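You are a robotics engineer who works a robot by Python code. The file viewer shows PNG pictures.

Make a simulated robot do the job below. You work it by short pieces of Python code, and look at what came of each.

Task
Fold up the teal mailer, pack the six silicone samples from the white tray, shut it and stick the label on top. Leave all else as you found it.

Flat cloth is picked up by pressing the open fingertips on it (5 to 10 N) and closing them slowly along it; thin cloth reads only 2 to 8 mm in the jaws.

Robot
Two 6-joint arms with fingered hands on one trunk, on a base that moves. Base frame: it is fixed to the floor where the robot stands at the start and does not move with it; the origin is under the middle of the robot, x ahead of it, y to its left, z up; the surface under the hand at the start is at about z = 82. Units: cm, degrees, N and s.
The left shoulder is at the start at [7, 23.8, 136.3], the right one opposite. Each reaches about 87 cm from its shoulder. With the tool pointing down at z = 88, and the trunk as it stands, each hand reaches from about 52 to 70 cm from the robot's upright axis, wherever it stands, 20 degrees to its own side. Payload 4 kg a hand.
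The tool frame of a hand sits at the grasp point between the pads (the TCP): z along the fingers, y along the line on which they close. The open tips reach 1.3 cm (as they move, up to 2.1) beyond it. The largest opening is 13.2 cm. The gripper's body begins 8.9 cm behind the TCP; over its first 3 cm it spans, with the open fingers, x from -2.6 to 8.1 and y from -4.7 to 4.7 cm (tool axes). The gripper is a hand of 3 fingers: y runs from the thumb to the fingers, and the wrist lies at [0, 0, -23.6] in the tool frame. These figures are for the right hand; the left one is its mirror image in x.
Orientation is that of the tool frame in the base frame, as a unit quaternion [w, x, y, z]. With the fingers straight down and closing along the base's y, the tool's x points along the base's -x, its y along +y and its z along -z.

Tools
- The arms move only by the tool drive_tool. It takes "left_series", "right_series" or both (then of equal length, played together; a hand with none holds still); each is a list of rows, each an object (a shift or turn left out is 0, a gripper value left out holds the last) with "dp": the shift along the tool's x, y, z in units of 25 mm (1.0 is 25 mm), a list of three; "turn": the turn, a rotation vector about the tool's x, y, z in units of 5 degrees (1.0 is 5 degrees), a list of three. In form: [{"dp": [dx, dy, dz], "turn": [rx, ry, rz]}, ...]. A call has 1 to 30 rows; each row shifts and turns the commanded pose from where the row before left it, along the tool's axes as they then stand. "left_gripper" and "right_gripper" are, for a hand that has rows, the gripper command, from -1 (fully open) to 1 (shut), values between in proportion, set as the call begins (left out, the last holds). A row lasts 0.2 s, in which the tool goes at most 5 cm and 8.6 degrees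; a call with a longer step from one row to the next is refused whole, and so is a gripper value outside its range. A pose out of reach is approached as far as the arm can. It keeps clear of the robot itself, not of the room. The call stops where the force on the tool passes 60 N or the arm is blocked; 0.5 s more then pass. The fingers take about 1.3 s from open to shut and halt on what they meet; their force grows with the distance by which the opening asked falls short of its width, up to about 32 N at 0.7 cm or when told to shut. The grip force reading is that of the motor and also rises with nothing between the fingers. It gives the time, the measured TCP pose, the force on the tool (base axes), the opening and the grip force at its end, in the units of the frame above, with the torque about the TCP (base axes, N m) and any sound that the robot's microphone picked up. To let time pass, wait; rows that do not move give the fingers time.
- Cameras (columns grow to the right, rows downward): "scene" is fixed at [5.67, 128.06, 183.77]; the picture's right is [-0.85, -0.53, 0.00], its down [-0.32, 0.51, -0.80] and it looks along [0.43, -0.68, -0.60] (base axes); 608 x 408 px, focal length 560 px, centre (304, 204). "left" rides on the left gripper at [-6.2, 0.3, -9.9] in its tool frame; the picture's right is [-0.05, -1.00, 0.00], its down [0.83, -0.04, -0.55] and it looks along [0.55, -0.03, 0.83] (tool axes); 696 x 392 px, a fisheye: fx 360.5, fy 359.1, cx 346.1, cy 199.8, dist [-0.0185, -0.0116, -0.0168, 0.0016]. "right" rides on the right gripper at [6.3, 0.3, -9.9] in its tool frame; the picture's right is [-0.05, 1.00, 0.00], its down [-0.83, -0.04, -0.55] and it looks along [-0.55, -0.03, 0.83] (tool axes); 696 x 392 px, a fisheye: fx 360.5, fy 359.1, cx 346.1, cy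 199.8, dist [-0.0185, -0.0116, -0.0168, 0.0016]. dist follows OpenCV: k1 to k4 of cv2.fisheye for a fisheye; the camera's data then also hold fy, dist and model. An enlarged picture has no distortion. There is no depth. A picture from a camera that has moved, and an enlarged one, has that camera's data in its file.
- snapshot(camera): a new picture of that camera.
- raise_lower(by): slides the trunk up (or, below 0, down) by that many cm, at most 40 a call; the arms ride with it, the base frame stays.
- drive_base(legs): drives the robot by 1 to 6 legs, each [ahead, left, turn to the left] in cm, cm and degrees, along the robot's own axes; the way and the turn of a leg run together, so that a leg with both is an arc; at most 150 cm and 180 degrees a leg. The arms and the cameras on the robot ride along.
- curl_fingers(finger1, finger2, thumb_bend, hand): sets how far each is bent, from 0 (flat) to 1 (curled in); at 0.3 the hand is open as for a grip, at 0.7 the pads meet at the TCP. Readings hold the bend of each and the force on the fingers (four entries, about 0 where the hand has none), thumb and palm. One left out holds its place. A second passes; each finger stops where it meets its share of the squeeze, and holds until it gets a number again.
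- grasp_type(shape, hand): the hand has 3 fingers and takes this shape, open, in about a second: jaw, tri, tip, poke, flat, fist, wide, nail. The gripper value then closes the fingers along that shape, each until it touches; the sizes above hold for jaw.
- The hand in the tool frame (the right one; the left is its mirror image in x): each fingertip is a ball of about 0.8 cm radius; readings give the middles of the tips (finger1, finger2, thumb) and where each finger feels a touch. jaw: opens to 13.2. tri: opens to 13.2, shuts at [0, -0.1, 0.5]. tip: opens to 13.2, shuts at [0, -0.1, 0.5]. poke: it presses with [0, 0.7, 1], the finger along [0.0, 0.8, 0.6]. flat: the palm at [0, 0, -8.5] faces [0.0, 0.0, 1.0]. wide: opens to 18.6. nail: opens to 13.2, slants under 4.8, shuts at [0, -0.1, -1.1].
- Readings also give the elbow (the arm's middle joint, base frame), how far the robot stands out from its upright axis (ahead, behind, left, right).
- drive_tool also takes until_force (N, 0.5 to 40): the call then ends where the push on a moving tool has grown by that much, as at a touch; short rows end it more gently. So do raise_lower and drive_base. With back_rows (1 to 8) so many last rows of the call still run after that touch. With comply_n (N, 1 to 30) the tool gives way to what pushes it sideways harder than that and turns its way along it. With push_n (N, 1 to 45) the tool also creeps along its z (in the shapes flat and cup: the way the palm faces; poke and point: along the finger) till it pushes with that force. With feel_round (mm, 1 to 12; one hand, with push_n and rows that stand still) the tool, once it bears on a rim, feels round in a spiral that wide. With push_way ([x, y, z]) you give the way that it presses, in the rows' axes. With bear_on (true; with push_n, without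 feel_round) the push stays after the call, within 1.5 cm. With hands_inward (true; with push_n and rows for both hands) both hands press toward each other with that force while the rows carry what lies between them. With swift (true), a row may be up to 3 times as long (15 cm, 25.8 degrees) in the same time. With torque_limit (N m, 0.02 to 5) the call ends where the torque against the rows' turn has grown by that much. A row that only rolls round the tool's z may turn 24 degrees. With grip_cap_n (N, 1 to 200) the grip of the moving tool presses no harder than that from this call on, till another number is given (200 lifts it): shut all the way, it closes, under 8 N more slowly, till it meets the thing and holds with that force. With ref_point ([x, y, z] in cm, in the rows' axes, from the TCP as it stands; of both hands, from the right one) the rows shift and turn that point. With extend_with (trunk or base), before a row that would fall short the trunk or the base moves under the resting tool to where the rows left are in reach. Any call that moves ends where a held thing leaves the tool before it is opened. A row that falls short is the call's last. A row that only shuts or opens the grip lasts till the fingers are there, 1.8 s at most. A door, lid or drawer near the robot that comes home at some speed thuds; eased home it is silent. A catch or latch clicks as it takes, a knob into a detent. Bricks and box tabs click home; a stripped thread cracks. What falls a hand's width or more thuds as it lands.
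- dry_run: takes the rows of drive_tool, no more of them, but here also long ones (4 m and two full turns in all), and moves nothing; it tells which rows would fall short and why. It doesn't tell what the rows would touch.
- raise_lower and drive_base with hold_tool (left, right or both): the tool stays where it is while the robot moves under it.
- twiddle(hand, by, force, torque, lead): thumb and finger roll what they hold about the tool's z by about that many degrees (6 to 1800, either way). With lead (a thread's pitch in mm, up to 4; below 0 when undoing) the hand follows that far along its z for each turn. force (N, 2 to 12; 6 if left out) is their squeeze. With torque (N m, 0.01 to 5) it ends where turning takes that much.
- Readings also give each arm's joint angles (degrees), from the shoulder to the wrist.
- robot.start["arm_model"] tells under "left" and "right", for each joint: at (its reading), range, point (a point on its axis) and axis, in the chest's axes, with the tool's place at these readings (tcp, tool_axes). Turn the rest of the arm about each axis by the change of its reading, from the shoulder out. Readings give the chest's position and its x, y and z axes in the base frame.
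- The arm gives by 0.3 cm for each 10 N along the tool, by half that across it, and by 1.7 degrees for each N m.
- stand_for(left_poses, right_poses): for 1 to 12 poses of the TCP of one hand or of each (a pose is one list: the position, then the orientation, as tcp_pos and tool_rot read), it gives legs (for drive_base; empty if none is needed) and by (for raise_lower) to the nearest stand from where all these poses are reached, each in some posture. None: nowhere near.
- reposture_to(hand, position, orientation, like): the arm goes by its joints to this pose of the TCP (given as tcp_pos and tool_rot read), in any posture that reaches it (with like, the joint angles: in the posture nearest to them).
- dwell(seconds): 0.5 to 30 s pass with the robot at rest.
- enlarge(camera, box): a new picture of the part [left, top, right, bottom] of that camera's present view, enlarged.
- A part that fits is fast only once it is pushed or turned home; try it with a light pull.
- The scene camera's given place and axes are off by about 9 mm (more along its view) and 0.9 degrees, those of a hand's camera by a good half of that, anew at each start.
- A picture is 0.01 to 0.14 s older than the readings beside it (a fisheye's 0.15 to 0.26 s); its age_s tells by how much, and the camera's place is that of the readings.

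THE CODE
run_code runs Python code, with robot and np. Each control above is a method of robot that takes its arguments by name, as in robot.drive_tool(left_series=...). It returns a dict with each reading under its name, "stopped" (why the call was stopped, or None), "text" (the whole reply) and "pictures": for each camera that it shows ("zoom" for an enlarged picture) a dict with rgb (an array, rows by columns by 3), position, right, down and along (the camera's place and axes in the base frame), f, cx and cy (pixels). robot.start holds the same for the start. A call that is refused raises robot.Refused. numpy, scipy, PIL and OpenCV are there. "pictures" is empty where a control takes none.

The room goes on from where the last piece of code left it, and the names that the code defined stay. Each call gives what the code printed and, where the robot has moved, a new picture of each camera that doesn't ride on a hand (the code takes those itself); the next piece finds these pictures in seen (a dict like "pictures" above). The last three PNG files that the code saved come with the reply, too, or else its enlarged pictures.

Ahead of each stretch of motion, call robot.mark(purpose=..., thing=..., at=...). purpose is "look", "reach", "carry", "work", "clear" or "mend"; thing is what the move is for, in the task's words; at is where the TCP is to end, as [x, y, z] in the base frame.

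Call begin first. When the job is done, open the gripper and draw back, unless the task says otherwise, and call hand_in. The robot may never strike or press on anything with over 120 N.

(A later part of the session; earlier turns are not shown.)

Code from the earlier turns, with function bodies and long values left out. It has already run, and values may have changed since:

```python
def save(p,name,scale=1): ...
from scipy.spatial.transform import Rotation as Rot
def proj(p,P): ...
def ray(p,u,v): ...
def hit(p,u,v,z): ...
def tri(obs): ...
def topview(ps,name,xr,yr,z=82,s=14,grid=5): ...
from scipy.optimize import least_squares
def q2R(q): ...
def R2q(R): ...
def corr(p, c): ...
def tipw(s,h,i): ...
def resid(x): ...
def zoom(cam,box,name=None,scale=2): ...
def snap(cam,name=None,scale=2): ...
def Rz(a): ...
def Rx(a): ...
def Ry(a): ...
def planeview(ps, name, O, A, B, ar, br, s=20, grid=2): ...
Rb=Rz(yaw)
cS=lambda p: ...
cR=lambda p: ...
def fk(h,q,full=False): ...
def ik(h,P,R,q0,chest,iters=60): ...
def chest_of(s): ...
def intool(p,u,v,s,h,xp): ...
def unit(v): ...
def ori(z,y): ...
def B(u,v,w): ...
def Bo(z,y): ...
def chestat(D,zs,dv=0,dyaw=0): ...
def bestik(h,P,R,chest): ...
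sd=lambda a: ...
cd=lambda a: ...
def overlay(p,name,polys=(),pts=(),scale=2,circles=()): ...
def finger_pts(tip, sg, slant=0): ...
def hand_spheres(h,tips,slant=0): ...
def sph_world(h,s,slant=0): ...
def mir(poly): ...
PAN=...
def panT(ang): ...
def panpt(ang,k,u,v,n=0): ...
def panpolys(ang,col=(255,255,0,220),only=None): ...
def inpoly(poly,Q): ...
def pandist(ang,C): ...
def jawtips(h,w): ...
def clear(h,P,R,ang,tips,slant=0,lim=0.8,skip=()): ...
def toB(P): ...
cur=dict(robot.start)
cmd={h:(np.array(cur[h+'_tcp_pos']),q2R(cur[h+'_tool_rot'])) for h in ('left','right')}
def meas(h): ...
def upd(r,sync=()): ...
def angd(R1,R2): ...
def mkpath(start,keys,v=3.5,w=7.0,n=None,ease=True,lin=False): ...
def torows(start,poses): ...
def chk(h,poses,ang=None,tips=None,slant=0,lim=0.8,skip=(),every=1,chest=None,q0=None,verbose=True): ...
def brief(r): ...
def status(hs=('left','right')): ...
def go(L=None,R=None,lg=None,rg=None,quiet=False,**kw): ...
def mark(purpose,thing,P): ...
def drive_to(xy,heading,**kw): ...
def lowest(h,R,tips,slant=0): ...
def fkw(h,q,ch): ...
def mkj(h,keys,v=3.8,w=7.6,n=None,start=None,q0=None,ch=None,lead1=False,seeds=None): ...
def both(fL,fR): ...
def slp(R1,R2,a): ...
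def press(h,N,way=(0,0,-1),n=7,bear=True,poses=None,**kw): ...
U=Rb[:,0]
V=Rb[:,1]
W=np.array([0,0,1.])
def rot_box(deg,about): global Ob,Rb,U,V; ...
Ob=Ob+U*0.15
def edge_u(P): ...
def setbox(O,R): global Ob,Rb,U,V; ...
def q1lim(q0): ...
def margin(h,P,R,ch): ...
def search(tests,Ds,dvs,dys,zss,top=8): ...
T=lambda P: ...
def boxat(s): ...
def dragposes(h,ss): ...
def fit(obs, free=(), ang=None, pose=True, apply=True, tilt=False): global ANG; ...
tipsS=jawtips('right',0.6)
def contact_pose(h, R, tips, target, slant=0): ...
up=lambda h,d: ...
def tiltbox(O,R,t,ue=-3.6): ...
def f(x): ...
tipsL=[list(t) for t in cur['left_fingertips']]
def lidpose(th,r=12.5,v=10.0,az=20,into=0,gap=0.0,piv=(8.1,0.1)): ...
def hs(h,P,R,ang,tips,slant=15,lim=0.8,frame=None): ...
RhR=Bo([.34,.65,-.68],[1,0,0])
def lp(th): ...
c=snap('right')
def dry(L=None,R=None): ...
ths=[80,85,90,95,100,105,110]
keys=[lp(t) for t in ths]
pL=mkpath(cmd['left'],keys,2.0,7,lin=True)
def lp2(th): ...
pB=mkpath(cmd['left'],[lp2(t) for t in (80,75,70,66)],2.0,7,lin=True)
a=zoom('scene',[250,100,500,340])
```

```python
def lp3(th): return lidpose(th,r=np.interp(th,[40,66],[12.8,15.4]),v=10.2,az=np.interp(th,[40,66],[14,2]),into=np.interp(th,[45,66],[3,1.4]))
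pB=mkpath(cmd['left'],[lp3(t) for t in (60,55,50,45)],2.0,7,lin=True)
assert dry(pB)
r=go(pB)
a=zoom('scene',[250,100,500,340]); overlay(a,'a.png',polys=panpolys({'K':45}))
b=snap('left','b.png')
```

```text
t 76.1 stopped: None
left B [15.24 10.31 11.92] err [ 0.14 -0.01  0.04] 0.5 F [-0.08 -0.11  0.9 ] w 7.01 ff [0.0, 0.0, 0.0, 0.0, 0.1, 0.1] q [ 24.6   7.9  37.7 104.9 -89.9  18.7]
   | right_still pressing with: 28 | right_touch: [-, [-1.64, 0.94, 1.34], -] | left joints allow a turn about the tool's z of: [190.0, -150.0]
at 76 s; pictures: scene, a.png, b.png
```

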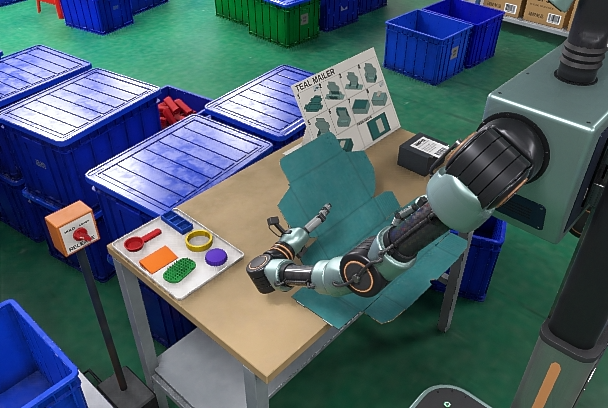

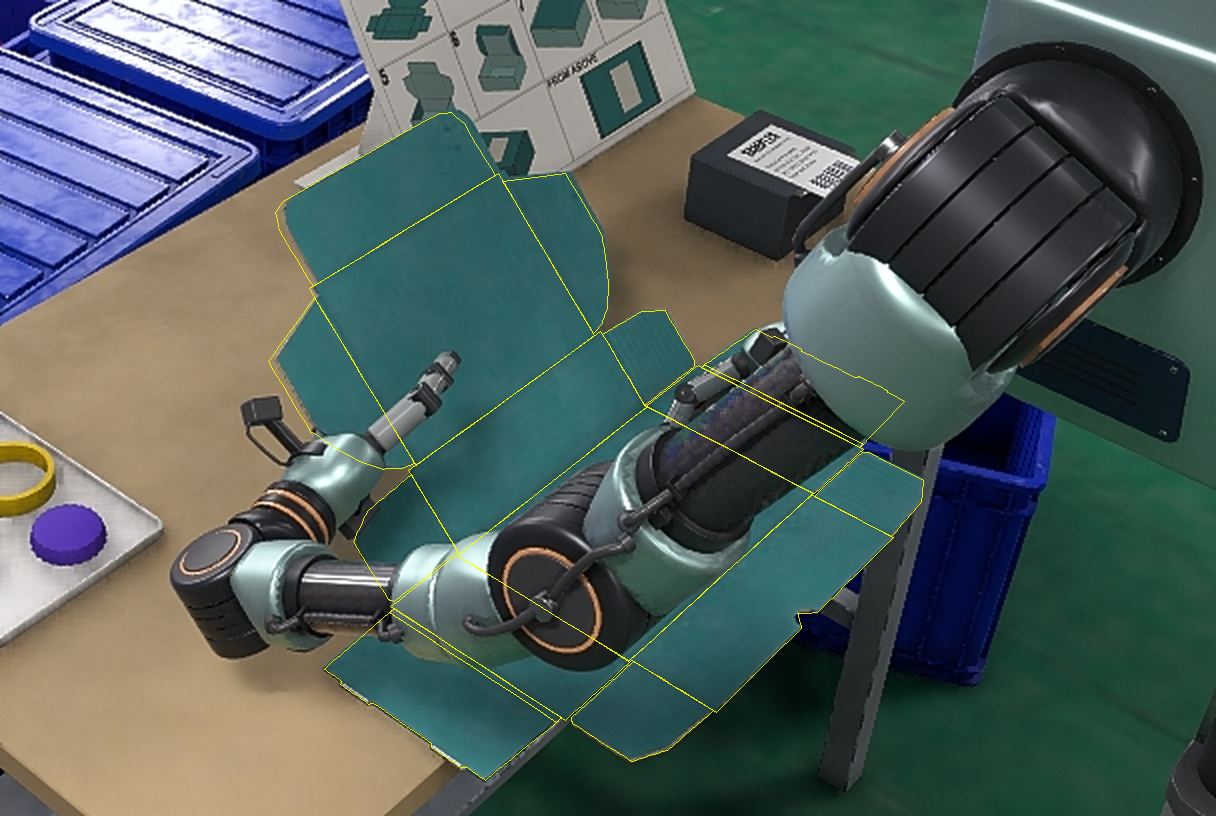

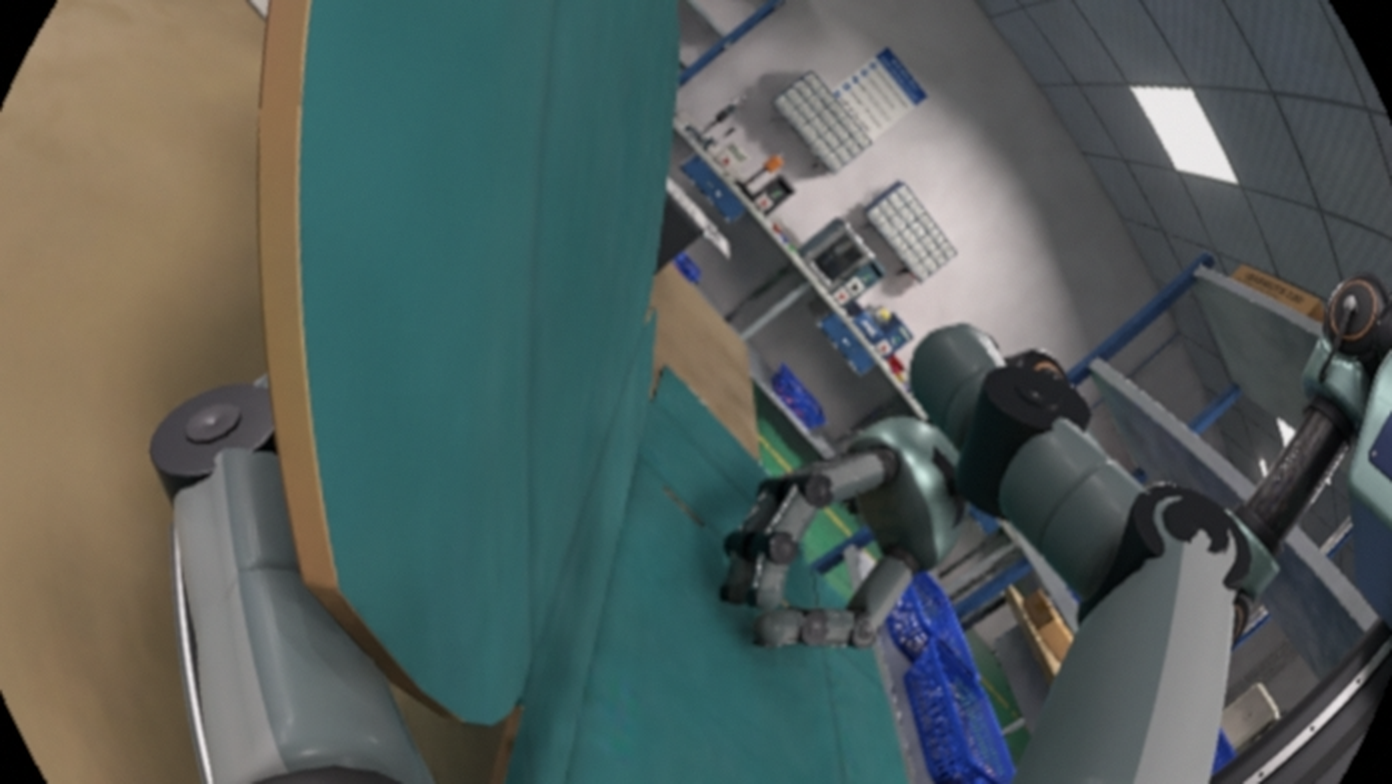

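```python
def nailtips(h,w):
    m=1 if h=='right' else -1; y=w/2+0.8
    return [[1.2*m,y,-1.12],[-1.2*m,y,-1.12],[0,-y-.08,-1.18]]
def pinchpose(th,r=12.8,v=11.6,az=None,into=None):
    az=np.interp(th,[60,100,150],[8,-6,-6]) if az is None else az
    into=np.interp(th,[60,100,140],[0,-3,-16]) if into is None else into
    e=np.array([cd(th),0,sd(th)]); n=np.array([sd(th),0,-cd(th)])
    z=unit((np.array([0,-1,0])*cd(az)+e*sd(az))*cd(into)+n*sd(into)); R=ori(z,n)
    return B(*(np.array([8.1,v,0.1])+e*r-R@np.array([0,0,-1.15]))),Rb@R
ths=[64,75,90,105,118,130,140,146,152]
chk('left',[pinchpose(t) for t in ths],[{'K':t} for t in ths],nailtips('left',0.2),62,lim=0.9)
P,R=cmd['right']
kR=[(P+W*1.6-V*0.8-U*0.8,R),(B(-3,-15,6),R),(B(-2,-24.5,7),R)]
pRo=mkpath(cmd['right'],kR,3.8,7)
chk('right',pRo,{'K':118},tipsS,15,lim=1.0)
for t in (125,135,146,155): print(t,hs('right',*pRo[-1],{'K':t},tipsS,lim=2.5))
```

```text
l 0 [13.8 10.5 11.7] q [  39.    8.   11.   98. -100.  -13.]  jump 32 {'lid': ('f2tip', 0.0), 'flL': ('f1tip', -0.0)}
l 1 [11.4 10.5 12.5] q [ 25.   9.  41.  98. -98.  -9.]  jump 30 {'lid': ('f2tip', 0.0), 'flL': ('f1tip', -0.0)}
l 2 [ 8.1 10.5 12.8] q [ 15.  10.  60.  96. -97. -15.]   {'lid': ('f1tip', 0.0), 'flL': ('f1tip', -0.0)}
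l 3 [ 4.7 10.5 12.3] q [  8.  11.  72.  93. -95. -25.]   {'lid': ('f1tip', -0.01), 'flL': ('f2tip', -0.01)}
l 4 [ 2.  10.5 11.2] q [  4.  12.  76.  91. -96. -38.]   {'lid': ('f1tip', -0.02), 'flL': ('f2tip', -0.02)}
l 5 [-0.2 10.5  9.7] q [  1.  12.  79.  88. -96. -50.]   {'lid': ('f1tip', -0.03), 'flL': ('f2tip', -0.03)}
l 6 [-1.8 10.5  8. ] q [ -2.  12.  82.  85. -94. -60.]   {'lid': ('f1tip', -0.04), 'flL': ('f2tip', -0.04)}
l 7 [-2.6 10.5  6.9] q [ -5.  12.  83.  85. -92. -67.]   {'lid': ('f1tip', -0.04), 'flL': ('f2tip', -0.04)}
l 8 [-3.2 10.5  5.8] q [ -6.  12.  83.  85. -90. -75.]   {'lid': ('f1tip', -0.04), 'flL': ('f2tip', -0.04)}
left min margin 8.7
r 0 [-0.7 -6.7  3.5] q [-22.  -1. 109.  44. -68.  -3.]   {'lid': ('f1PIP', 0.96)}
r 1 [-1.9 -9.   4.8] q [-24.   5. 113.  48. -67.   0.]   {}
r 2 [ -2.9 -12.9   5.7] q [-26.  16. 115.  57. -63.   3.]   {}
r 3 [ -2.9 -16.6   6.3] q [-28.  26. 115.  65. -58.   4.]   {}
r 4 [ -2.6 -20.3   6.7] q [-28.  36. 113.  75. -53.   3.]   {}
r 5 [ -2.2 -23.1   7. ] q [-29.  42. 111.  82. -50.   0.]   {}
r 6 [ -2.  -24.5   7. ] q [-29.  45. 109.  86. -49.  -2.]   {}
right min margin 22.2
125 {}
135 {}
146 {}
155 {}
at 76 s; pictures: none, as the robot has not moved
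```

```python
cmd['left']=meas('left')
p1=mkpath(cmd['left'],[pinchpose(74)],n=6)+[pinchpose(74)]
p2=mkpath(pinchpose(74),[pinchpose(t) for t in range(78,119,4)],1.6,6,lin=True)
chk('left',p1,every=2); assert dry(p1+p2)
mark('work','fold the back wall over so that it stays up',pinchpose(146)[0])
r=go(p1,lg=1,grip_cap_n=8); print(cur['left_fingertips'],cur['left_grasp_force'])
r=go(p2); status(['right'])
a=zoom('scene',[250,100,500,340]); overlay(a,'a.png',polys=panpolys({'K':118}))
```

```text
l 0 [14.9 10.3 12. ] q [ 27.   8.  34. 104. -91.  14.]   {}
l 2 [13.3 10.4 12.2] q [ 27.   8.  35. 102. -95.   3.]   {}
l 4 [11.9 10.4 12.4] q [ 26.   9.  38.  99. -98.  -7.]   {}
l 6 [11.6 10.5 12.5] q [ 25.   9.  39.  99. -98.  -9.]   {}
left min margin 16.7
t 77.9 stopped: None
left B [11.54 10.43 12.47] err [-0.08 -0.02  0.  ] 0.48 F [ 0.16 -0.38  0.6 ] w 6.26 ff [0.8, 0.1, 0.1, 0.0, 0.0, 0.0] q [ 23.6   8.7  42.6  98.8 -97.7  -7.6]
   | left_touch: [[-1.26, 3.33, 0.33], -, -] | right_still pressing with: 28 | right_touch: [-, [-1.55, 0.92, 1.36], -] | left joints allow a turn about the tool's z of: [160.0, -180.0]
[[-1.17, 4.06, 0.46], [1.24, 3.55, -0.2], [0.03, -3.55, -0.48]] 6.3
t 80.3 stopped: None
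left B [ 1.87 10.51 11.09] err [-0.12  0.04 -0.12] 0.67 F [1.24 1.11 0.2 ] w 6.24 ff [0.9, 0.4, 0.0, 0.0, 0.0, 0.0] q [  2.9  11.6  77.4  91.3 -95.5 -38.1]
   | left_touch: [[-1.32, 2.97, 0.38], [1.06, 2.54, -0.26], -] | right_still pressing with: 28 | right_touch: [-, [-1.64, 1.04, 1.41], -] | left joints allow a turn about the tool's z of: [130.0, -210.0]
t 80.3 stopped: None
right B [-0.12 -5.76  1.97] err [-0.13  0.3  -0.09] 0.16 F [-1.65 -0.47 27.9 ] w 0.57 ff [0.0, 26.7, 0.0, 0.0, 0.1, 0.1] q [-20.8  -2.1 106.4  43.5 -66.   -4.5]
   | left_touch: [[-1.32, 2.97, 0.38], [1.06, 2.54, -0.26], -] | right_still pressing with: 28 | right_touch: [-, [-1.64, 1.04, 1.41], -] | left joints allow a turn about the tool's z of: [130.0, -210.0]
at 81 s; pictures: scene, a.png
```

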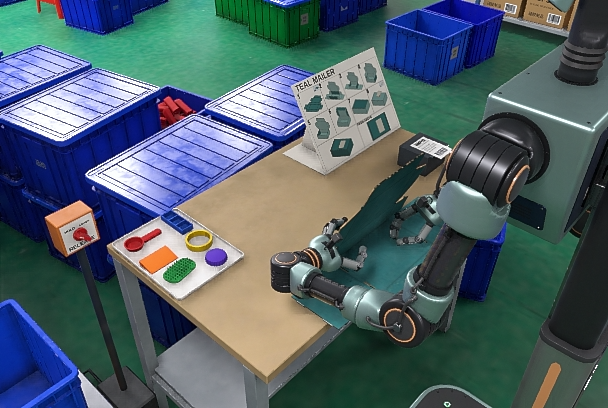

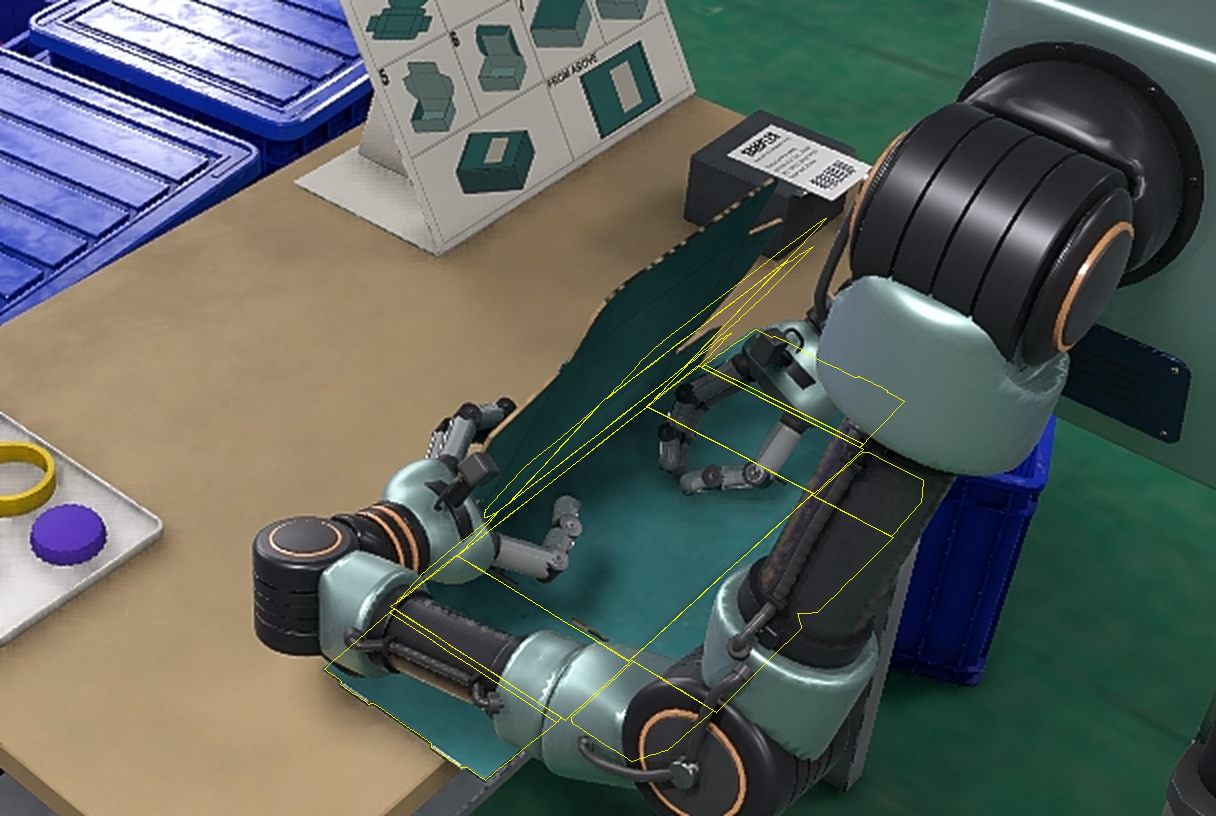

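```python
r=go([cmd['left']]*5,lg=0.985,grip_cap_n=200); print(cur['left_fingertips'],cur['left_grasp_force']); status(['right'])
a=zoom('scene',[250,100,500,340]); overlay(a,'a.png',polys=panpolys({'K':118}))
```

```text
t 84.9 stopped: None
left B [ 2.01 11.01 11.04] err [ 0.02  0.54 -0.17] 0.82 F [ 0.44 10.5   3.4 ] w 0.2 ff [11.8, 20.5, 0.0, 0.0, 35.1, 0.1] q [  2.9  12.2  77.4  91.8 -95.4 -38.2]
   | left_mean force: [1.78, 5.63, 2.37] | left_touch: [[-0.96, 0.58, -0.43], [1.31, 0.45, -0.57], [0.09, 0.21, -0.99]] | right_mean force: [-2.46, -1.82, 27.33] | right_still pressing with: 28 | right_touch: [-, [-1.6, 0.9, 1.47], -] | left joints allow a turn about the tool's z of: [130.0, -210.0]
[[-1.24, 0.98, -1.12], [1.14, 1.07, -1.12], [-0.03, -0.5, -1.52]] 32.5
t 84.9 stopped: None
right B [-0.09 -5.81  2.  ] err [-0.1   0.26 -0.06] 0.23 F [-2.52 -3.24 30.  ] w 0.5 ff [0.0, 29.3, 0.1, 0.0, 0.0, 0.1] q [-20.8  -1.9 106.5  43.6 -65.8  -4.6]
   | left_mean force: [1.78, 5.63, 2.37] | left_touch: [[-0.96, 0.58, -0.43], [1.31, 0.45, -0.57], [0.09, 0.21, -0.99]] | right_mean force: [-2.46, -1.82, 27.33] | right_still pressing with: 28 | right_touch: [-, [-1.6, 0.9, 1.47], -] | left joints allow a turn about the tool's z of: [130.0, -210.0]
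at 85 s; pictures: scene, a.png
```

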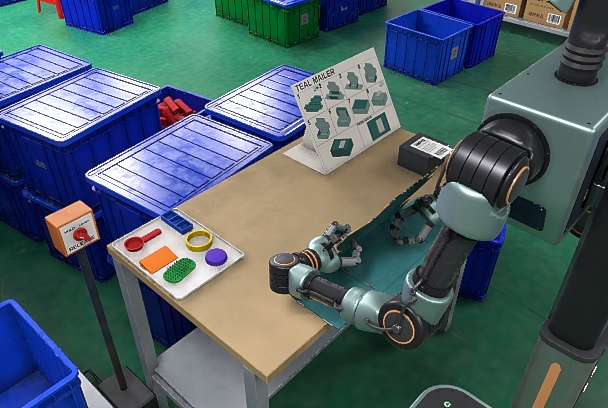

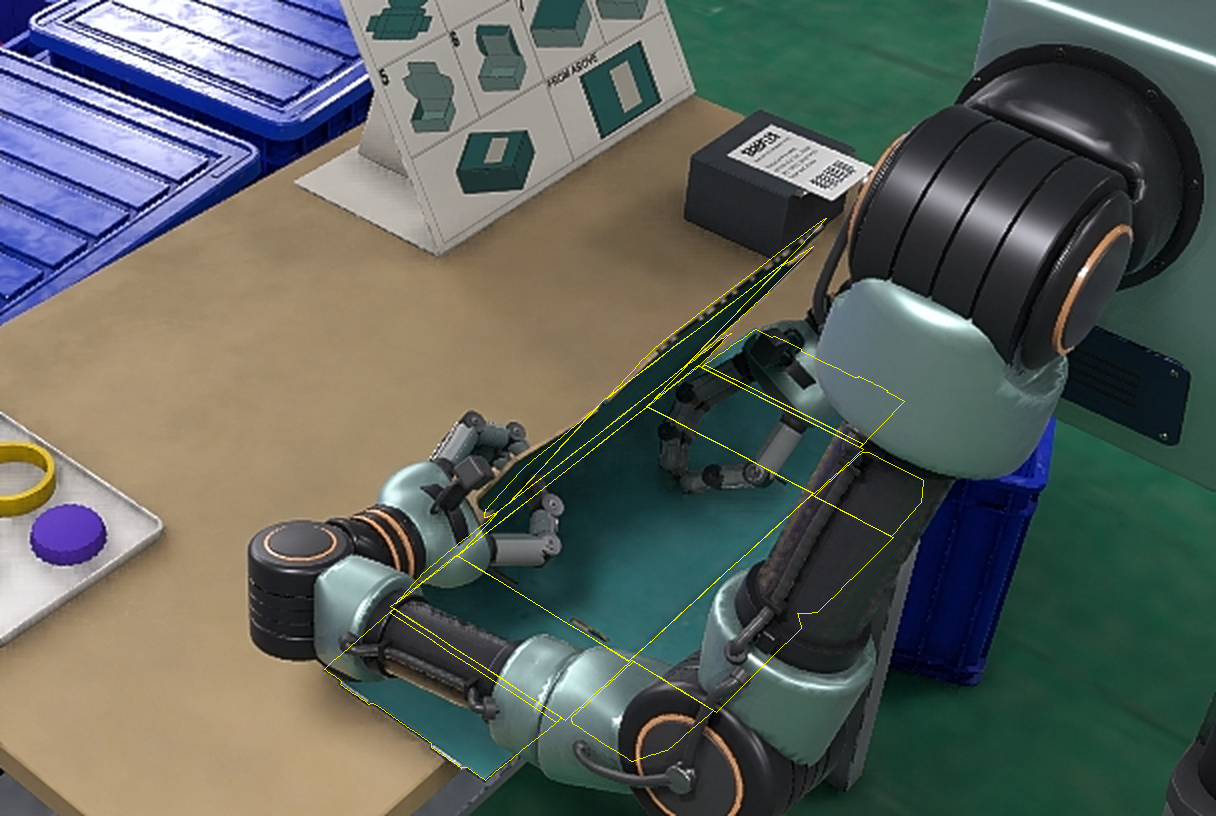

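```python
print(cur['left_torque'])
P,R=cmd['left']
r=go(mkpath(cmd['left'],[(P+V*0.55,R)],n=2)+[(P+V*0.55,R)]*2,lg=1,grip_cap_n=8); print(cur['left_fingertips'],cur['left_grasp_force'],cur['left_torque']); status(['right'])
```

```text
[-0.15, -0.06, 0.17]
t 86.2 stopped: None
left B [ 2.05 11.05 11.06] err [ 0.06  0.04 -0.15] 0.71 F [0.23 2.97 2.7 ] w 0.13 ff [1.6, 9.4, 0.0, 0.0, 11.7, 0.0] q [  3.1  12.3  77.1  92.  -95.7 -38.4]
   | left_mean force: [0.5, 2.09, 3.31] | left_touch: [[-1.14, 0.37, -0.88], [1.14, 0.43, -0.72], [-0.06, 0.09, -1.26]] | right_mean force: [-1.88, -0.27, 28.07] | right_still pressing with: 28 | right_touch: [-, [-1.57, 1.05, 1.4], -] | left joints allow a turn about the tool's z of: [130.0, -210.0]
[[-1.18, 0.98, -0.99], [1.15, 0.99, -0.97], [0.0, -0.41, -1.4]] 8.3 [-0.08, -0.1, 0.03]
t 86.2 stopped: None
right B [-0.12 -5.75  1.94] err [-0.13  0.31 -0.12] 0.2 F [-2.18 -0.96 27.5 ] w 0.62 ff [0.0, 27.4, 0.0, 0.1, 0.0, 0.1] q [-20.8  -2.1 106.3  43.6 -65.8  -4.7]
   | left_mean force: [0.5, 2.09, 3.31] | left_touch: [[-1.14, 0.37, -0.88], [1.14, 0.43, -0.72], [-0.06, 0.09, -1.26]] | right_mean force: [-1.88, -0.27, 28.07] | right_still pressing with: 28 | right_touch: [-, [-1.57, 1.05, 1.4], -] | left joints allow a turn about the tool's z of: [130.0, -210.0]
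at 86 s; pictures: scene
```

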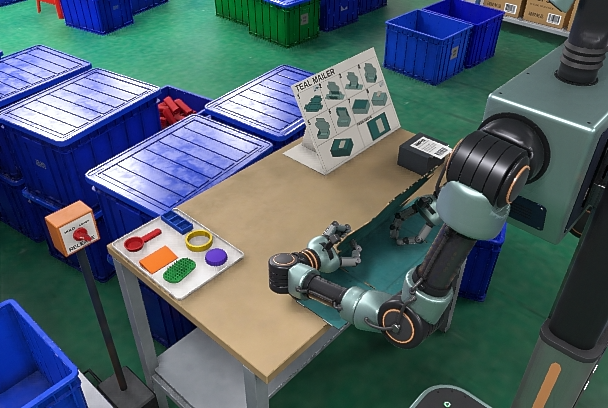

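```python
cmd['right']=(meas('right')[0]-W*1.3-U*0.3,RhR); P,R=cmd['right']
pRo=mkpath(cmd['right'],[(P+W*2.2,R)],n=3)+mkpath((P+W*2.2,R),[(B(-1.9,-9,4.8),R),(B(-3,-15,6),R),(B(-2,-24.5,7),R)],3.8,7)
mark('clear','right hand out of the way of the lid',pRo[-1][0])
assert dry(R=pRo); r=go(R=pRo); status(['left']); cmd['right']=meas('right')
pp=lambda t:pinchpose(t,v=12.15,into=-8.85)
pL=mkpath(cmd['left'],[pp(t) for t in range(122,147,4)],1.2,5,lin=True)
print(hs('left',*pL[-1],{'K':146},nailtips('left',0.2),62,lim=1.5)); assert dry(pL)
mark('work','fold the back wall over so that it stays up',pL[-1][0])
r=go(pL+[pL[-1]]*3); print(cur['left_torque'])
a=zoom('scene',[250,100,500,340]); overlay(a,'a.png',polys=panpolys({'K':146}))
c=snap('right'); overlay(c,'c.png',polys=panpolys({'K':146}))
```

```text
t 88.7 stopped: None
right B [ -2.   -24.74   7.21] err [-0.   -0.24  0.21] 0.79 F [-0.03  0.2   0.5 ] w 0.56 ff [0.0, 0.0, 0.1, 0.0, 0.0, 0.0] q [-30.   47.4 110.2  86.8 -48.1   0.2]
   | left_touch: [[-1.13, 0.46, -0.92], [1.13, 0.47, -0.74], [-0.02, 0.09, -1.41]] | right joints allow a turn about the tool's z of: [170.0, -170.0]
t 88.7 stopped: None
left B [ 2.13 10.97 11.16] err [ 0.14 -0.05 -0.05] 0.52 F [-1.71  2.46  6.2 ] w 0.08 ff [1.9, 8.9, 0.1, 0.0, 8.7, 0.0] q [  3.   12.4  77.4  92.1 -95.7 -38.2]
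   | left_touch: [[-1.13, 0.46, -0.92], [1.13, 0.47, -0.74], [-0.02, 0.09, -1.41]] | right joints allow a turn about the tool's z of: [170.0, -170.0]
{'lid': ('f1tip', 0.1), 'flL': ('f1tip', -0.02)}
t 91.1 stopped: None
left B [-2.2  11.02  7.08] err [0.32 0.   0.04] 0.63 F [0.9  1.97 7.4 ] w 0.08 ff [0.9, 12.6, 0.0, 0.0, 6.5, 0.0] q [ -6.6  13.   80.7  92.7 -89.  -72.1]
   | left_mean force: [1.68, 2.15, 7.83] | left_touch: [[-1.15, 0.43, -0.84], [1.48, 0.65, -0.5], [-0.15, 0.15, -1.4]] | right_mean force: [-0.21, 0.08, 0.32] | left joints allow a turn about the tool's z of: [100.0, -240.0]
[-0.04, -0.25, 0.05]
at 92 s; pictures: scene, a.png, c.png
```

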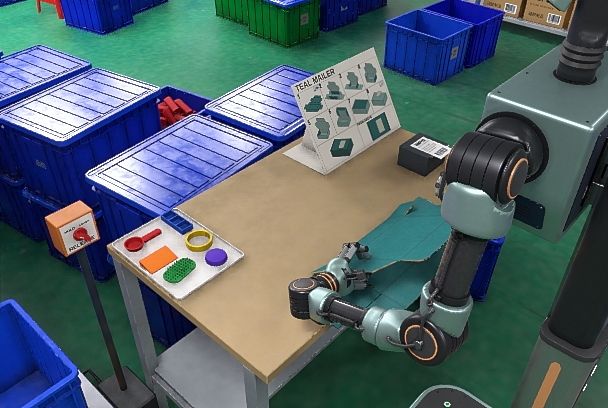

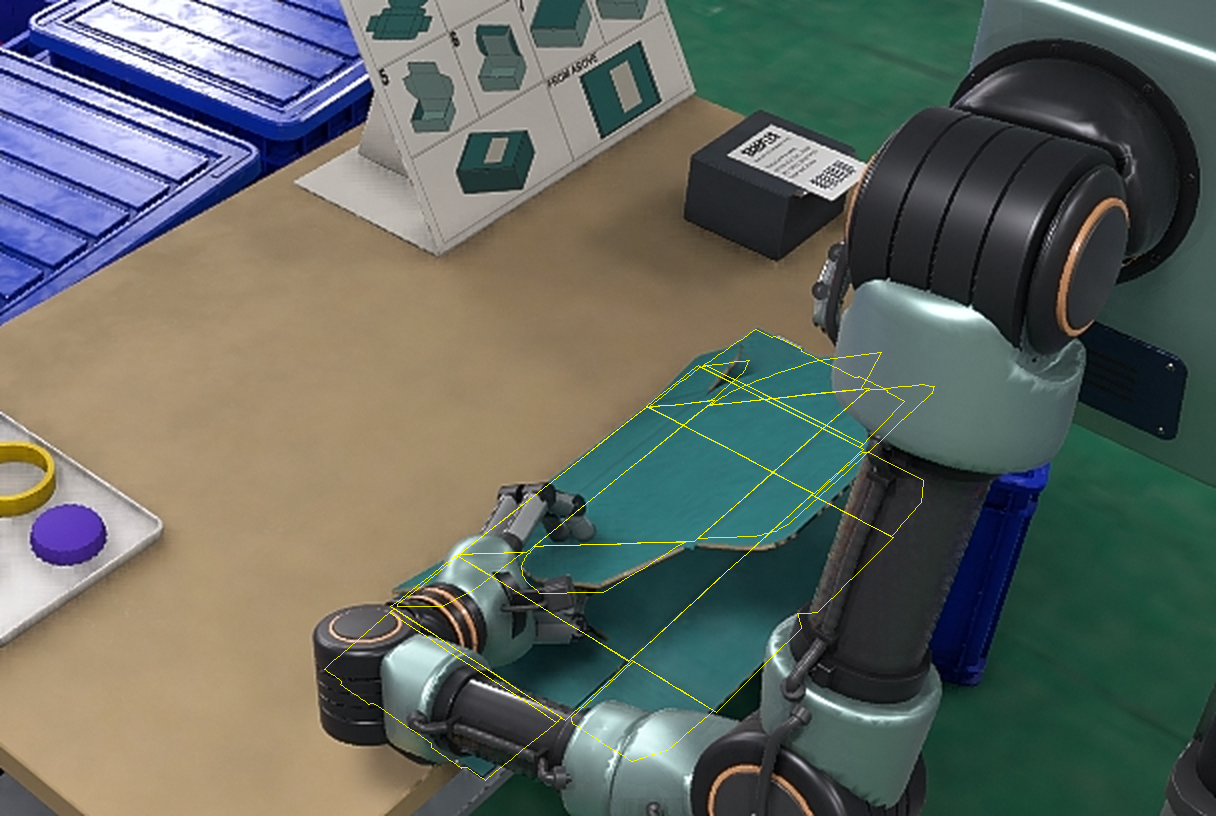

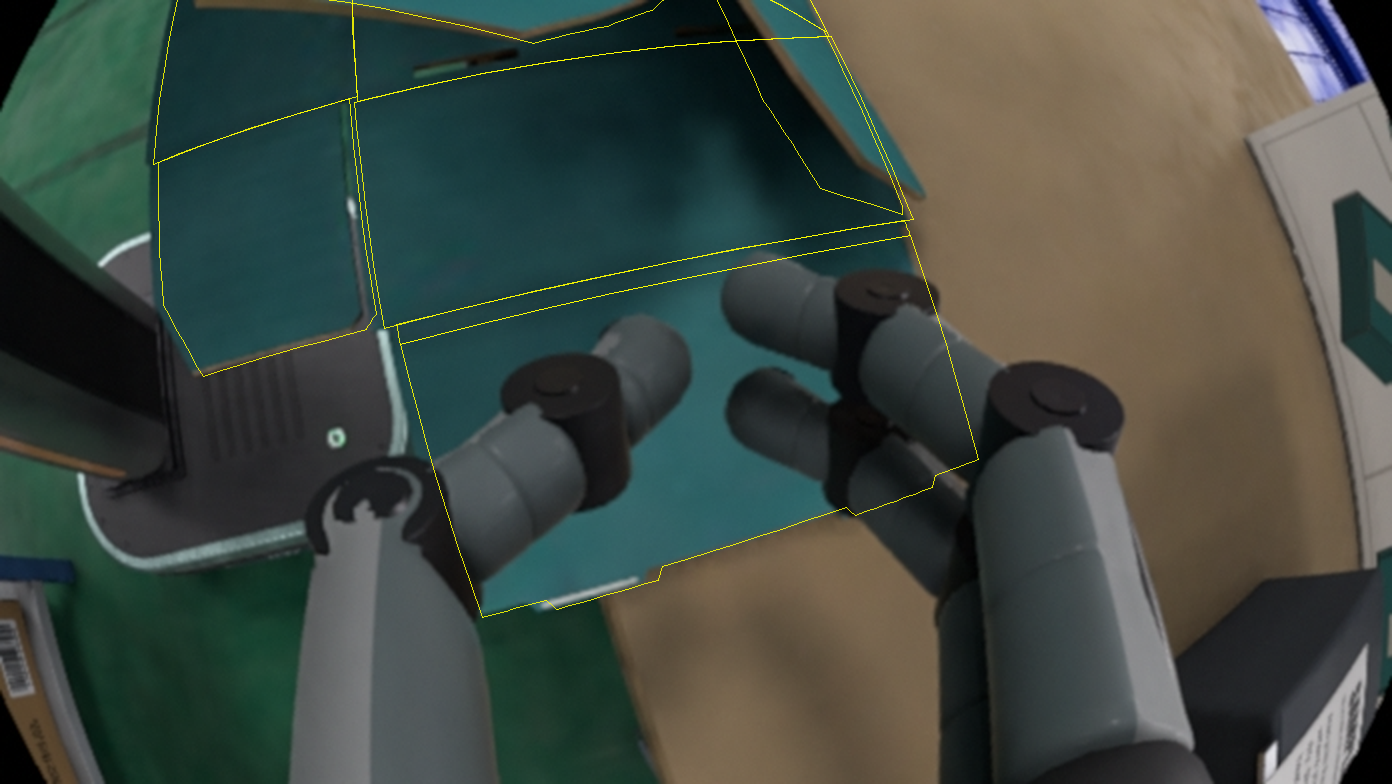

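```python
ANG={'K':135,'lid':10}
an=fit([(c,862,160,'eKR',13.8,-19.95),(c,922,195,'eKR',8.55,-19.85),(c,528,38,'flR',22.4,-18.1),(c,195,5,'flR',28.5,-18.1),(c,203,376,'eFR',-13.8,-19.95),(c,480,612,'iR',-7.5,-28),
 (a,690,545,'lid',31.5,11.4),(a,742,348,'eKR',13.8,-19.95),(a,757,330,'iR',7.5,-28),(a,393,586,'eKL',8.55,19.85)],free=('K','lid'),apply=False)
c2=zoom('right',[300,0,520,130]); overlay(c2,'c.png',polys=panpolys(an),scale=1.6)
b=snap('left'); overlay(b,'b.png',polys=panpolys(an))
```

```text
dpose [ 0.48 -0.07 -1.13] {'K': 136.5, 'lid': 17.1} res [0.49 0.83 0.56 0.45 0.22 0.08 0.34 0.25 0.13 0.9 ]
at 92 s; pictures: c.png, b.png
```

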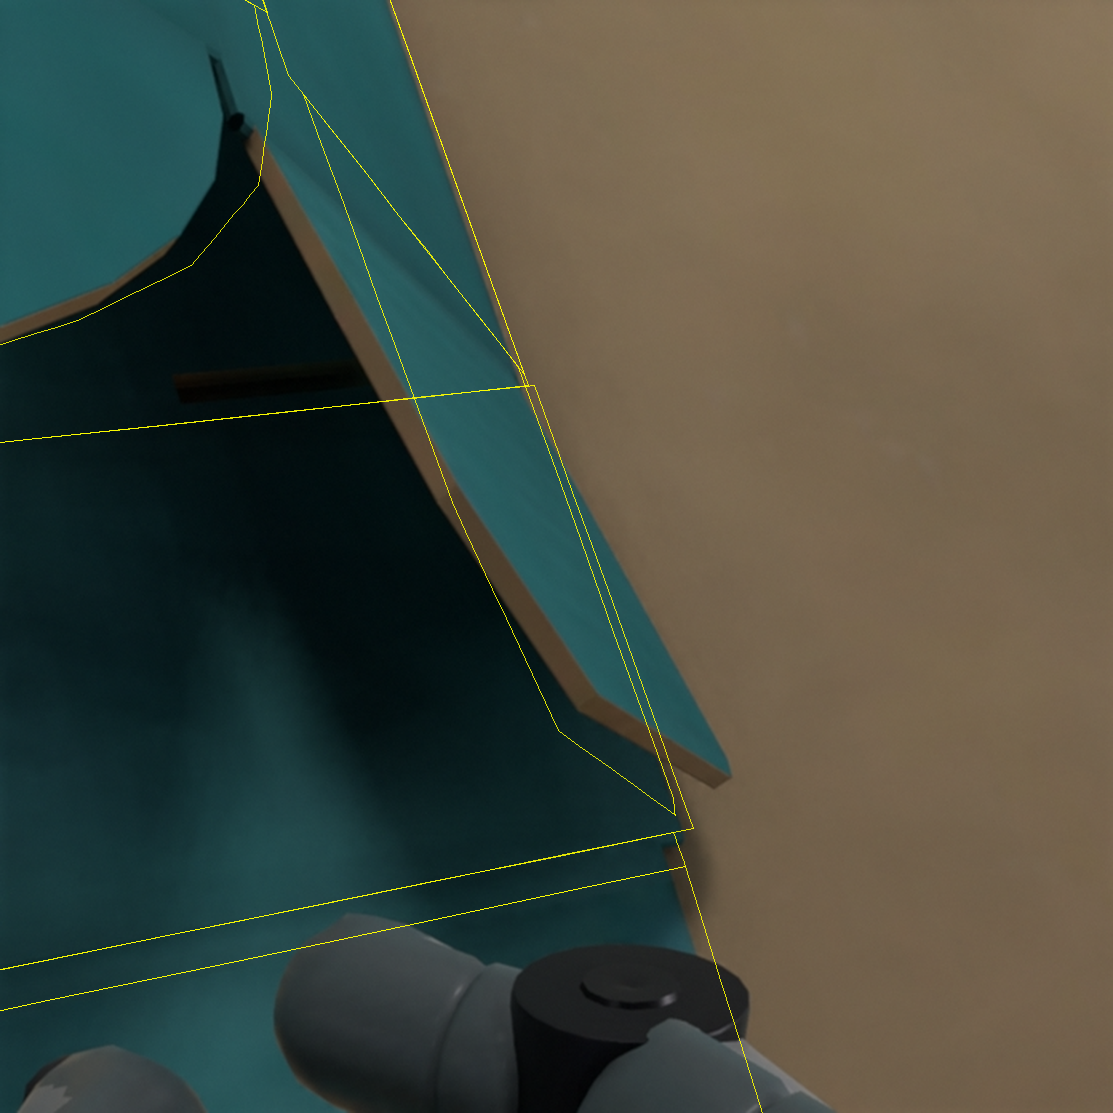

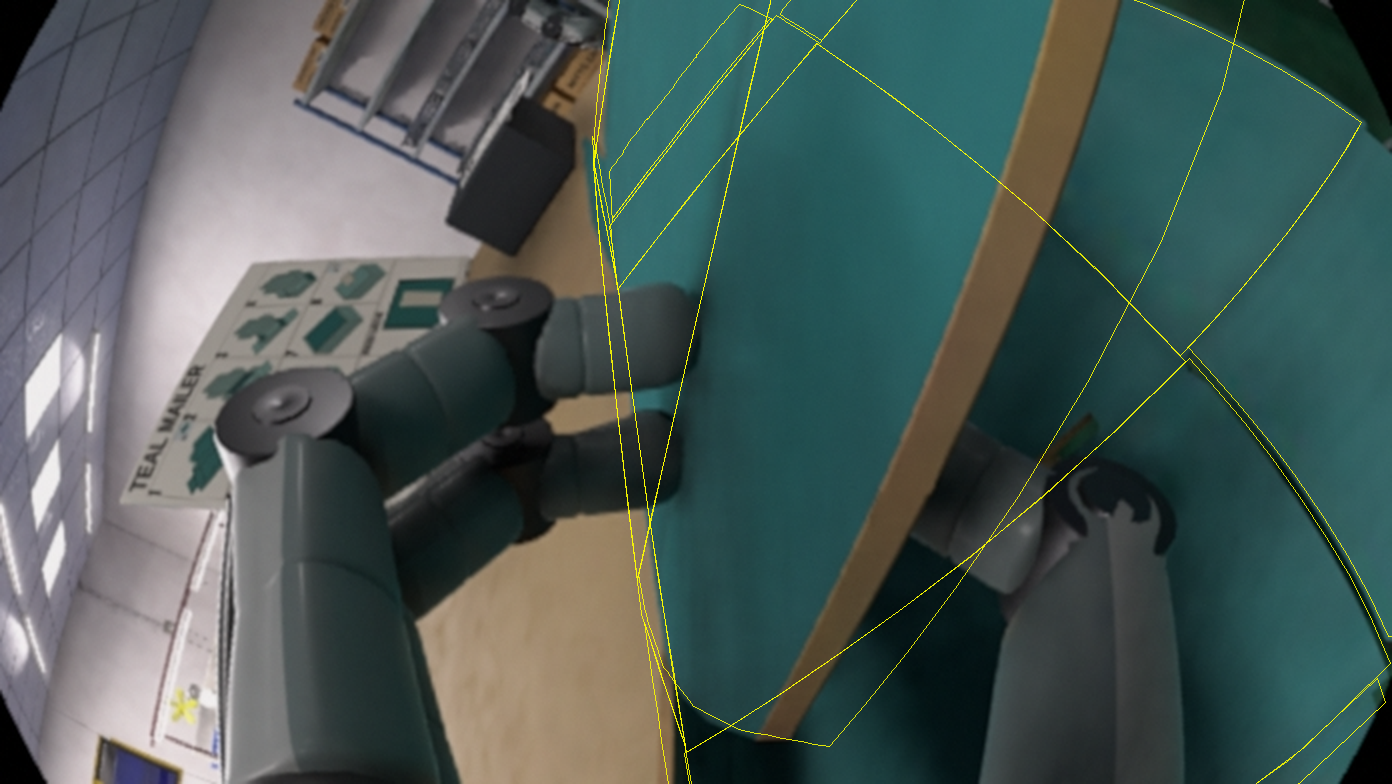

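```python
HN=0.0
def panT(ang):
    T={}
    for k,(par,hp,hd,poly) in PAN.items():
        if par is None: T[k]=(Rb,Ob+Rb@np.array([0,0,0.1])); continue
        R=Rot.from_rotvec(np.radians(ang.get(k,0))*np.array([*hd,0.])).as_matrix(); p=np.array([*hp,HN])
        Rp,tp=T[par]; T[k]=(Rp@R,tp+Rp@(p-R@p))
    return T
def fit(obs,free=(),ang=None,pose=True,apply=True):
    # obs: (picture,u,v,scale,panel,pu,pv,n)
    global ANG
    ang=dict(ANG if ang is None else ang); O0,R0=Ob.copy(),Rb.copy()
    def setx(x):
        setbox(O0+R0@[x[0],x[1],0],Rz(x[2])@R0); a=dict(ang); a.update(zip(free,x[3:])); return a
    def f(x):
        a=setx(x); r=[]
        for p,u,v,sc,k,pu,pv,n in obs:
            X=panpt(a,k,pu,pv,n); r+=list(np.cross(X-p['position'],ray(p,u/sc,v/sc)))
        r+=list(x[:3]*(0.02 if pose else 30)); r+=list((x[3:]-x0[3:])*0.0005); return r
    x0=np.r_[0,0,0,[ang.get(k,0) for k in free]]
    s=least_squares(f,x0); a=setx(s.x)
    print('dpose',s.x[:3],{k:round(float(a[k]),1) for k in free},'res',np.linalg.norm(s.fun[:3*len(obs)].reshape(-1,3),axis=1).round(2))
    if apply: ANG=a
    else: setbox(O0,R0)
    return a
obs=[(c2,255,130,1.6,'eKR',15.3,-12.3,-.1),(c2,452,478,1.6,'eKR',15.0,-17.45,-.1),(c2,600,695,1.6,'eKR',13.8,-19.95,-.1),(c2,730,772,1.6,'eKR',8.55,-19.85,-.1),(c2,663,846,1.6,'oR',8.2,-20.05,.1),
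(c2,213,55,1.6,'lid',15.7,-11.4,-.1),(c2,176,375,1.6,'base',2.6,-11.67,.1),(c,528,33,2,'flR',22.4,-18.1,-.1),(c,195,0,2,'flR',28.5,-18.1,-.1),(c,203,372,2,'eFR',-13.8,-19.95,.1),(c,480,612,2,'iR',-7.5,-28,.1),
(a,690,543,2,'lid',31.5,11.4,-.1),(a,393,586,2,'eKL',8.55,19.85,-.1),(b,1365,125,2,'F',-15.5,12.25,.1),(b,1187,357,2,'base',-8.2,12.3,.1)]
for HN in (0,0.1,0.2):
    an=fit(obs,free=('K','lid'),apply=False); an=fit(obs,free=('K','lid','eKR','eKL'),apply=False)
```

```text
dpose [ 0.17  0.01 -0.71] {'K': 139.3, 'lid': 11.9} res [0.43 0.44 0.82 0.9  0.48 0.46 0.17 0.32 0.27 0.14 0.18 0.2  1.1  0.21 0.3 ]
dpose [-0.04 -0.   -0.51] {'K': 141.8, 'lid': 7.2, 'eKR': -8.5, 'eKL': -9.7} res [0.03 0.09 0.06 0.13 0.37 0.04 0.04 0.09 0.19 0.25 0.3  0.25 0.28 0.03 0.08]
dpose [ 0.16 -0.   -0.69] {'K': 140.5, 'lid': 10.6} res [0.42 0.42 0.78 0.75 0.48 0.46 0.17 0.27 0.22 0.13 0.18 0.21 0.95 0.21 0.29]
dpose [-0.02 -0.01 -0.53] {'K': 142.8, 'lid': 6.3, 'eKR': -7.7, 'eKL': -8.3} res [0.02 0.1  0.1  0.18 0.38 0.09 0.04 0.06 0.19 0.23 0.29 0.28 0.24 0.05 0.11]
dpose [ 0.16 -0.01 -0.66] {'K': 141.8, 'lid': 9.3} res [0.41 0.4  0.74 0.6  0.49 0.45 0.17 0.23 0.19 0.12 0.18 0.24 0.8  0.2  0.29]
dpose [ 0.01 -0.03 -0.56] {'K': 143.9, 'lid': 5.4, 'eKR': -6.9, 'eKL': -7.0} res [0.07 0.11 0.15 0.23 0.39 0.13 0.05 0.05 0.21 0.22 0.28 0.31 0.21 0.07 0.14]
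at 92 s; pictures: none, as the robot has not moved
```

```python
HN=0.1
pp2=lambda t:pinchpose(t,v=12.15,into=np.interp(t,[95,120],[-6,-8.85]))
pL=mkpath(cmd['left'],[pp2(t) for t in range(141,94,-5)],1.8,7,lin=True)
assert dry(pL)
r=go(pL+[pL[-1]]*3); print(cur['left_torque'])
a=zoom('scene',[250,100,500,340]); overlay(a,'a.png',polys=panpolys({'K':96}))
c=snap('right'); overlay(c,'c.png',polys=panpolys({'K':96}))
```

```text
t 94.4 stopped: None
left B [ 7.01 10.78 12.71] err [ 0.36 -0.23 -0.02] 0.59 F [ 0.18 -0.48  2.9 ] w 0.0 ff [1.3, 8.0, 0.0, 0.0, 8.5, 0.0] q [ 13.1  10.9  64.8  93.6 -98.6 -18.8]
   | left_mean force: [0.31, -0.09, 3.41] | left_touch: [[-1.24, 0.42, -0.88], [0.99, 0.46, -0.76], [0.01, 0.08, -1.37]] | right_mean force: [0.29, 0.02, 0.21] | left joints allow a turn about the tool's z of: [150.0, -190.0]
[0.04, -0.07, 0.01]
at 94 s; pictures: scene, a.png, c.png
```

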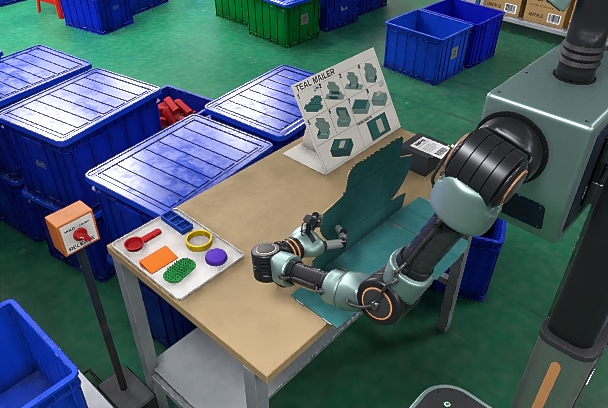

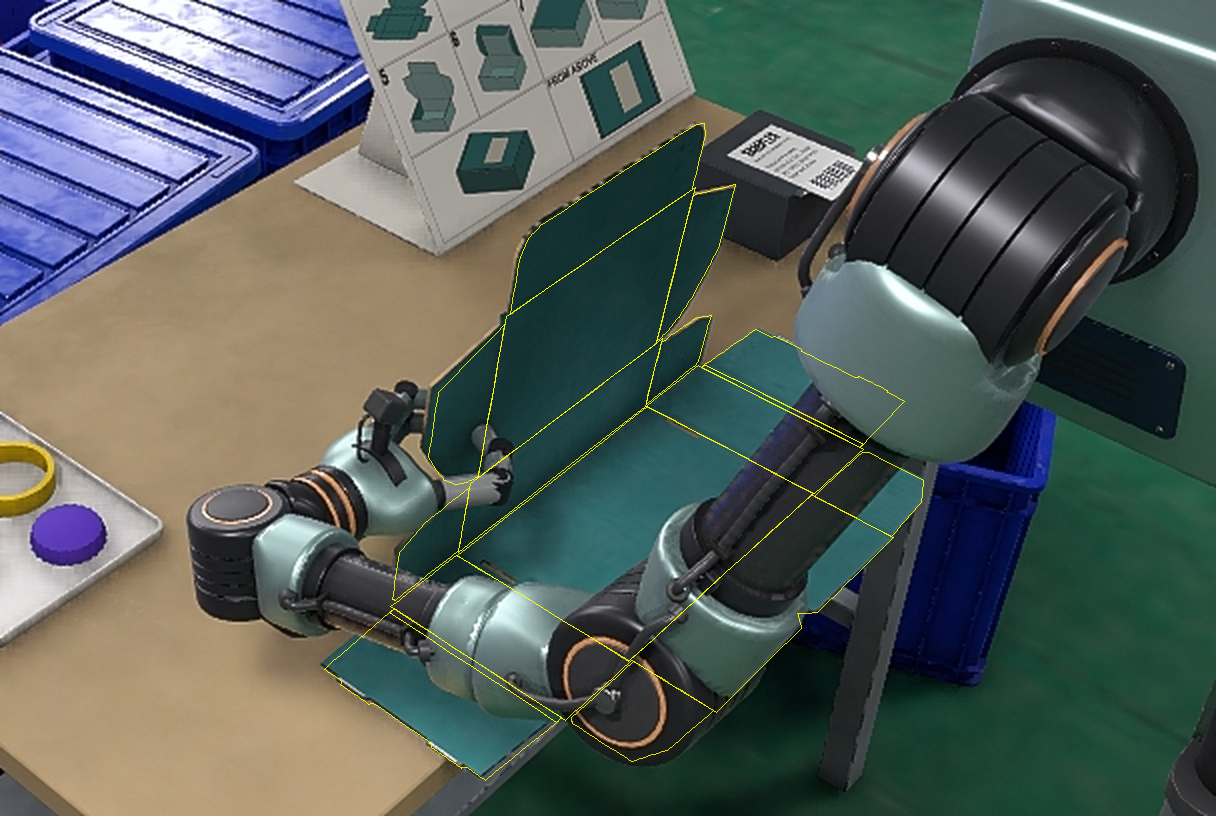

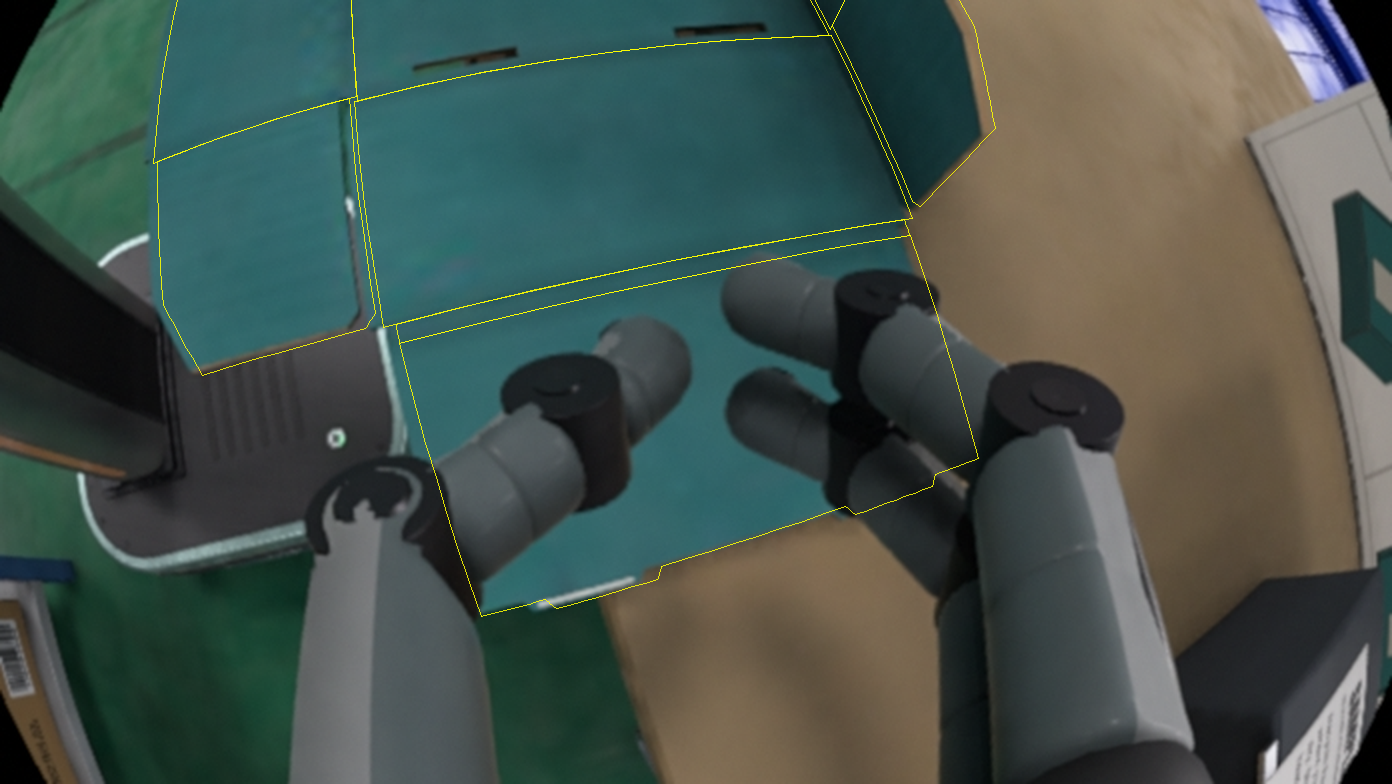

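```python
def crease_moment():
    P,R=meas('left'); F=np.array(cur['left_wrist_force']); 
    for l in cur['text'].split('\n'):
        if l.startswith('left_mean force'): F=np.array(eval(l.split(':')[1]))
    Tq=np.array(cur['left_torque']); return round(float((np.cross((P-B(8.1,0,0.2))/100,F)+Tq)@V),3)
print(crease_moment())
pp3=lambda t:pinchpose(t,v=12.0,az=np.interp(t,[65,96],[10,-4.6]),into=np.interp(t,[70,96],[-3,-6]))
pL=mkpath(cmd['left'],[pp3(t) for t in (90,85,80,76,73)],1.8,7,lin=True)
assert dry(pL)
r=go(pL+[pL[-1]]*4); print(cur['left_torque'],crease_moment())
a=zoom('scene',[250,100,500,340]); overlay(a,'a.png',polys=panpolys({'K':73}))
```

```text
0.014
t 96.5 stopped: None
left B [12.09 10.58 12.37] err [ 0.27 -0.28 -0.11] 0.51 F [1.73 0.58 3.9 ] w 0.03 ff [1.2, 7.9, 0.0, 0.0, 9.1, 0.1] q [  29.4    8.5   30.    99.7 -101.8  -13.1]
   | left_mean force: [1.82, 0.09, 3.26] | left_touch: [[-1.2, 0.37, -0.94], [0.99, 0.38, -0.91], [0.09, 0.1, -1.41]] | right_mean force: [-0.15, 0.06, -0.01] | left joints allow a turn about the tool's z of: [160.0, -180.0]
[0.09, -0.04, -0.05] 0.062
at 97 s; pictures: scene, a.png
```

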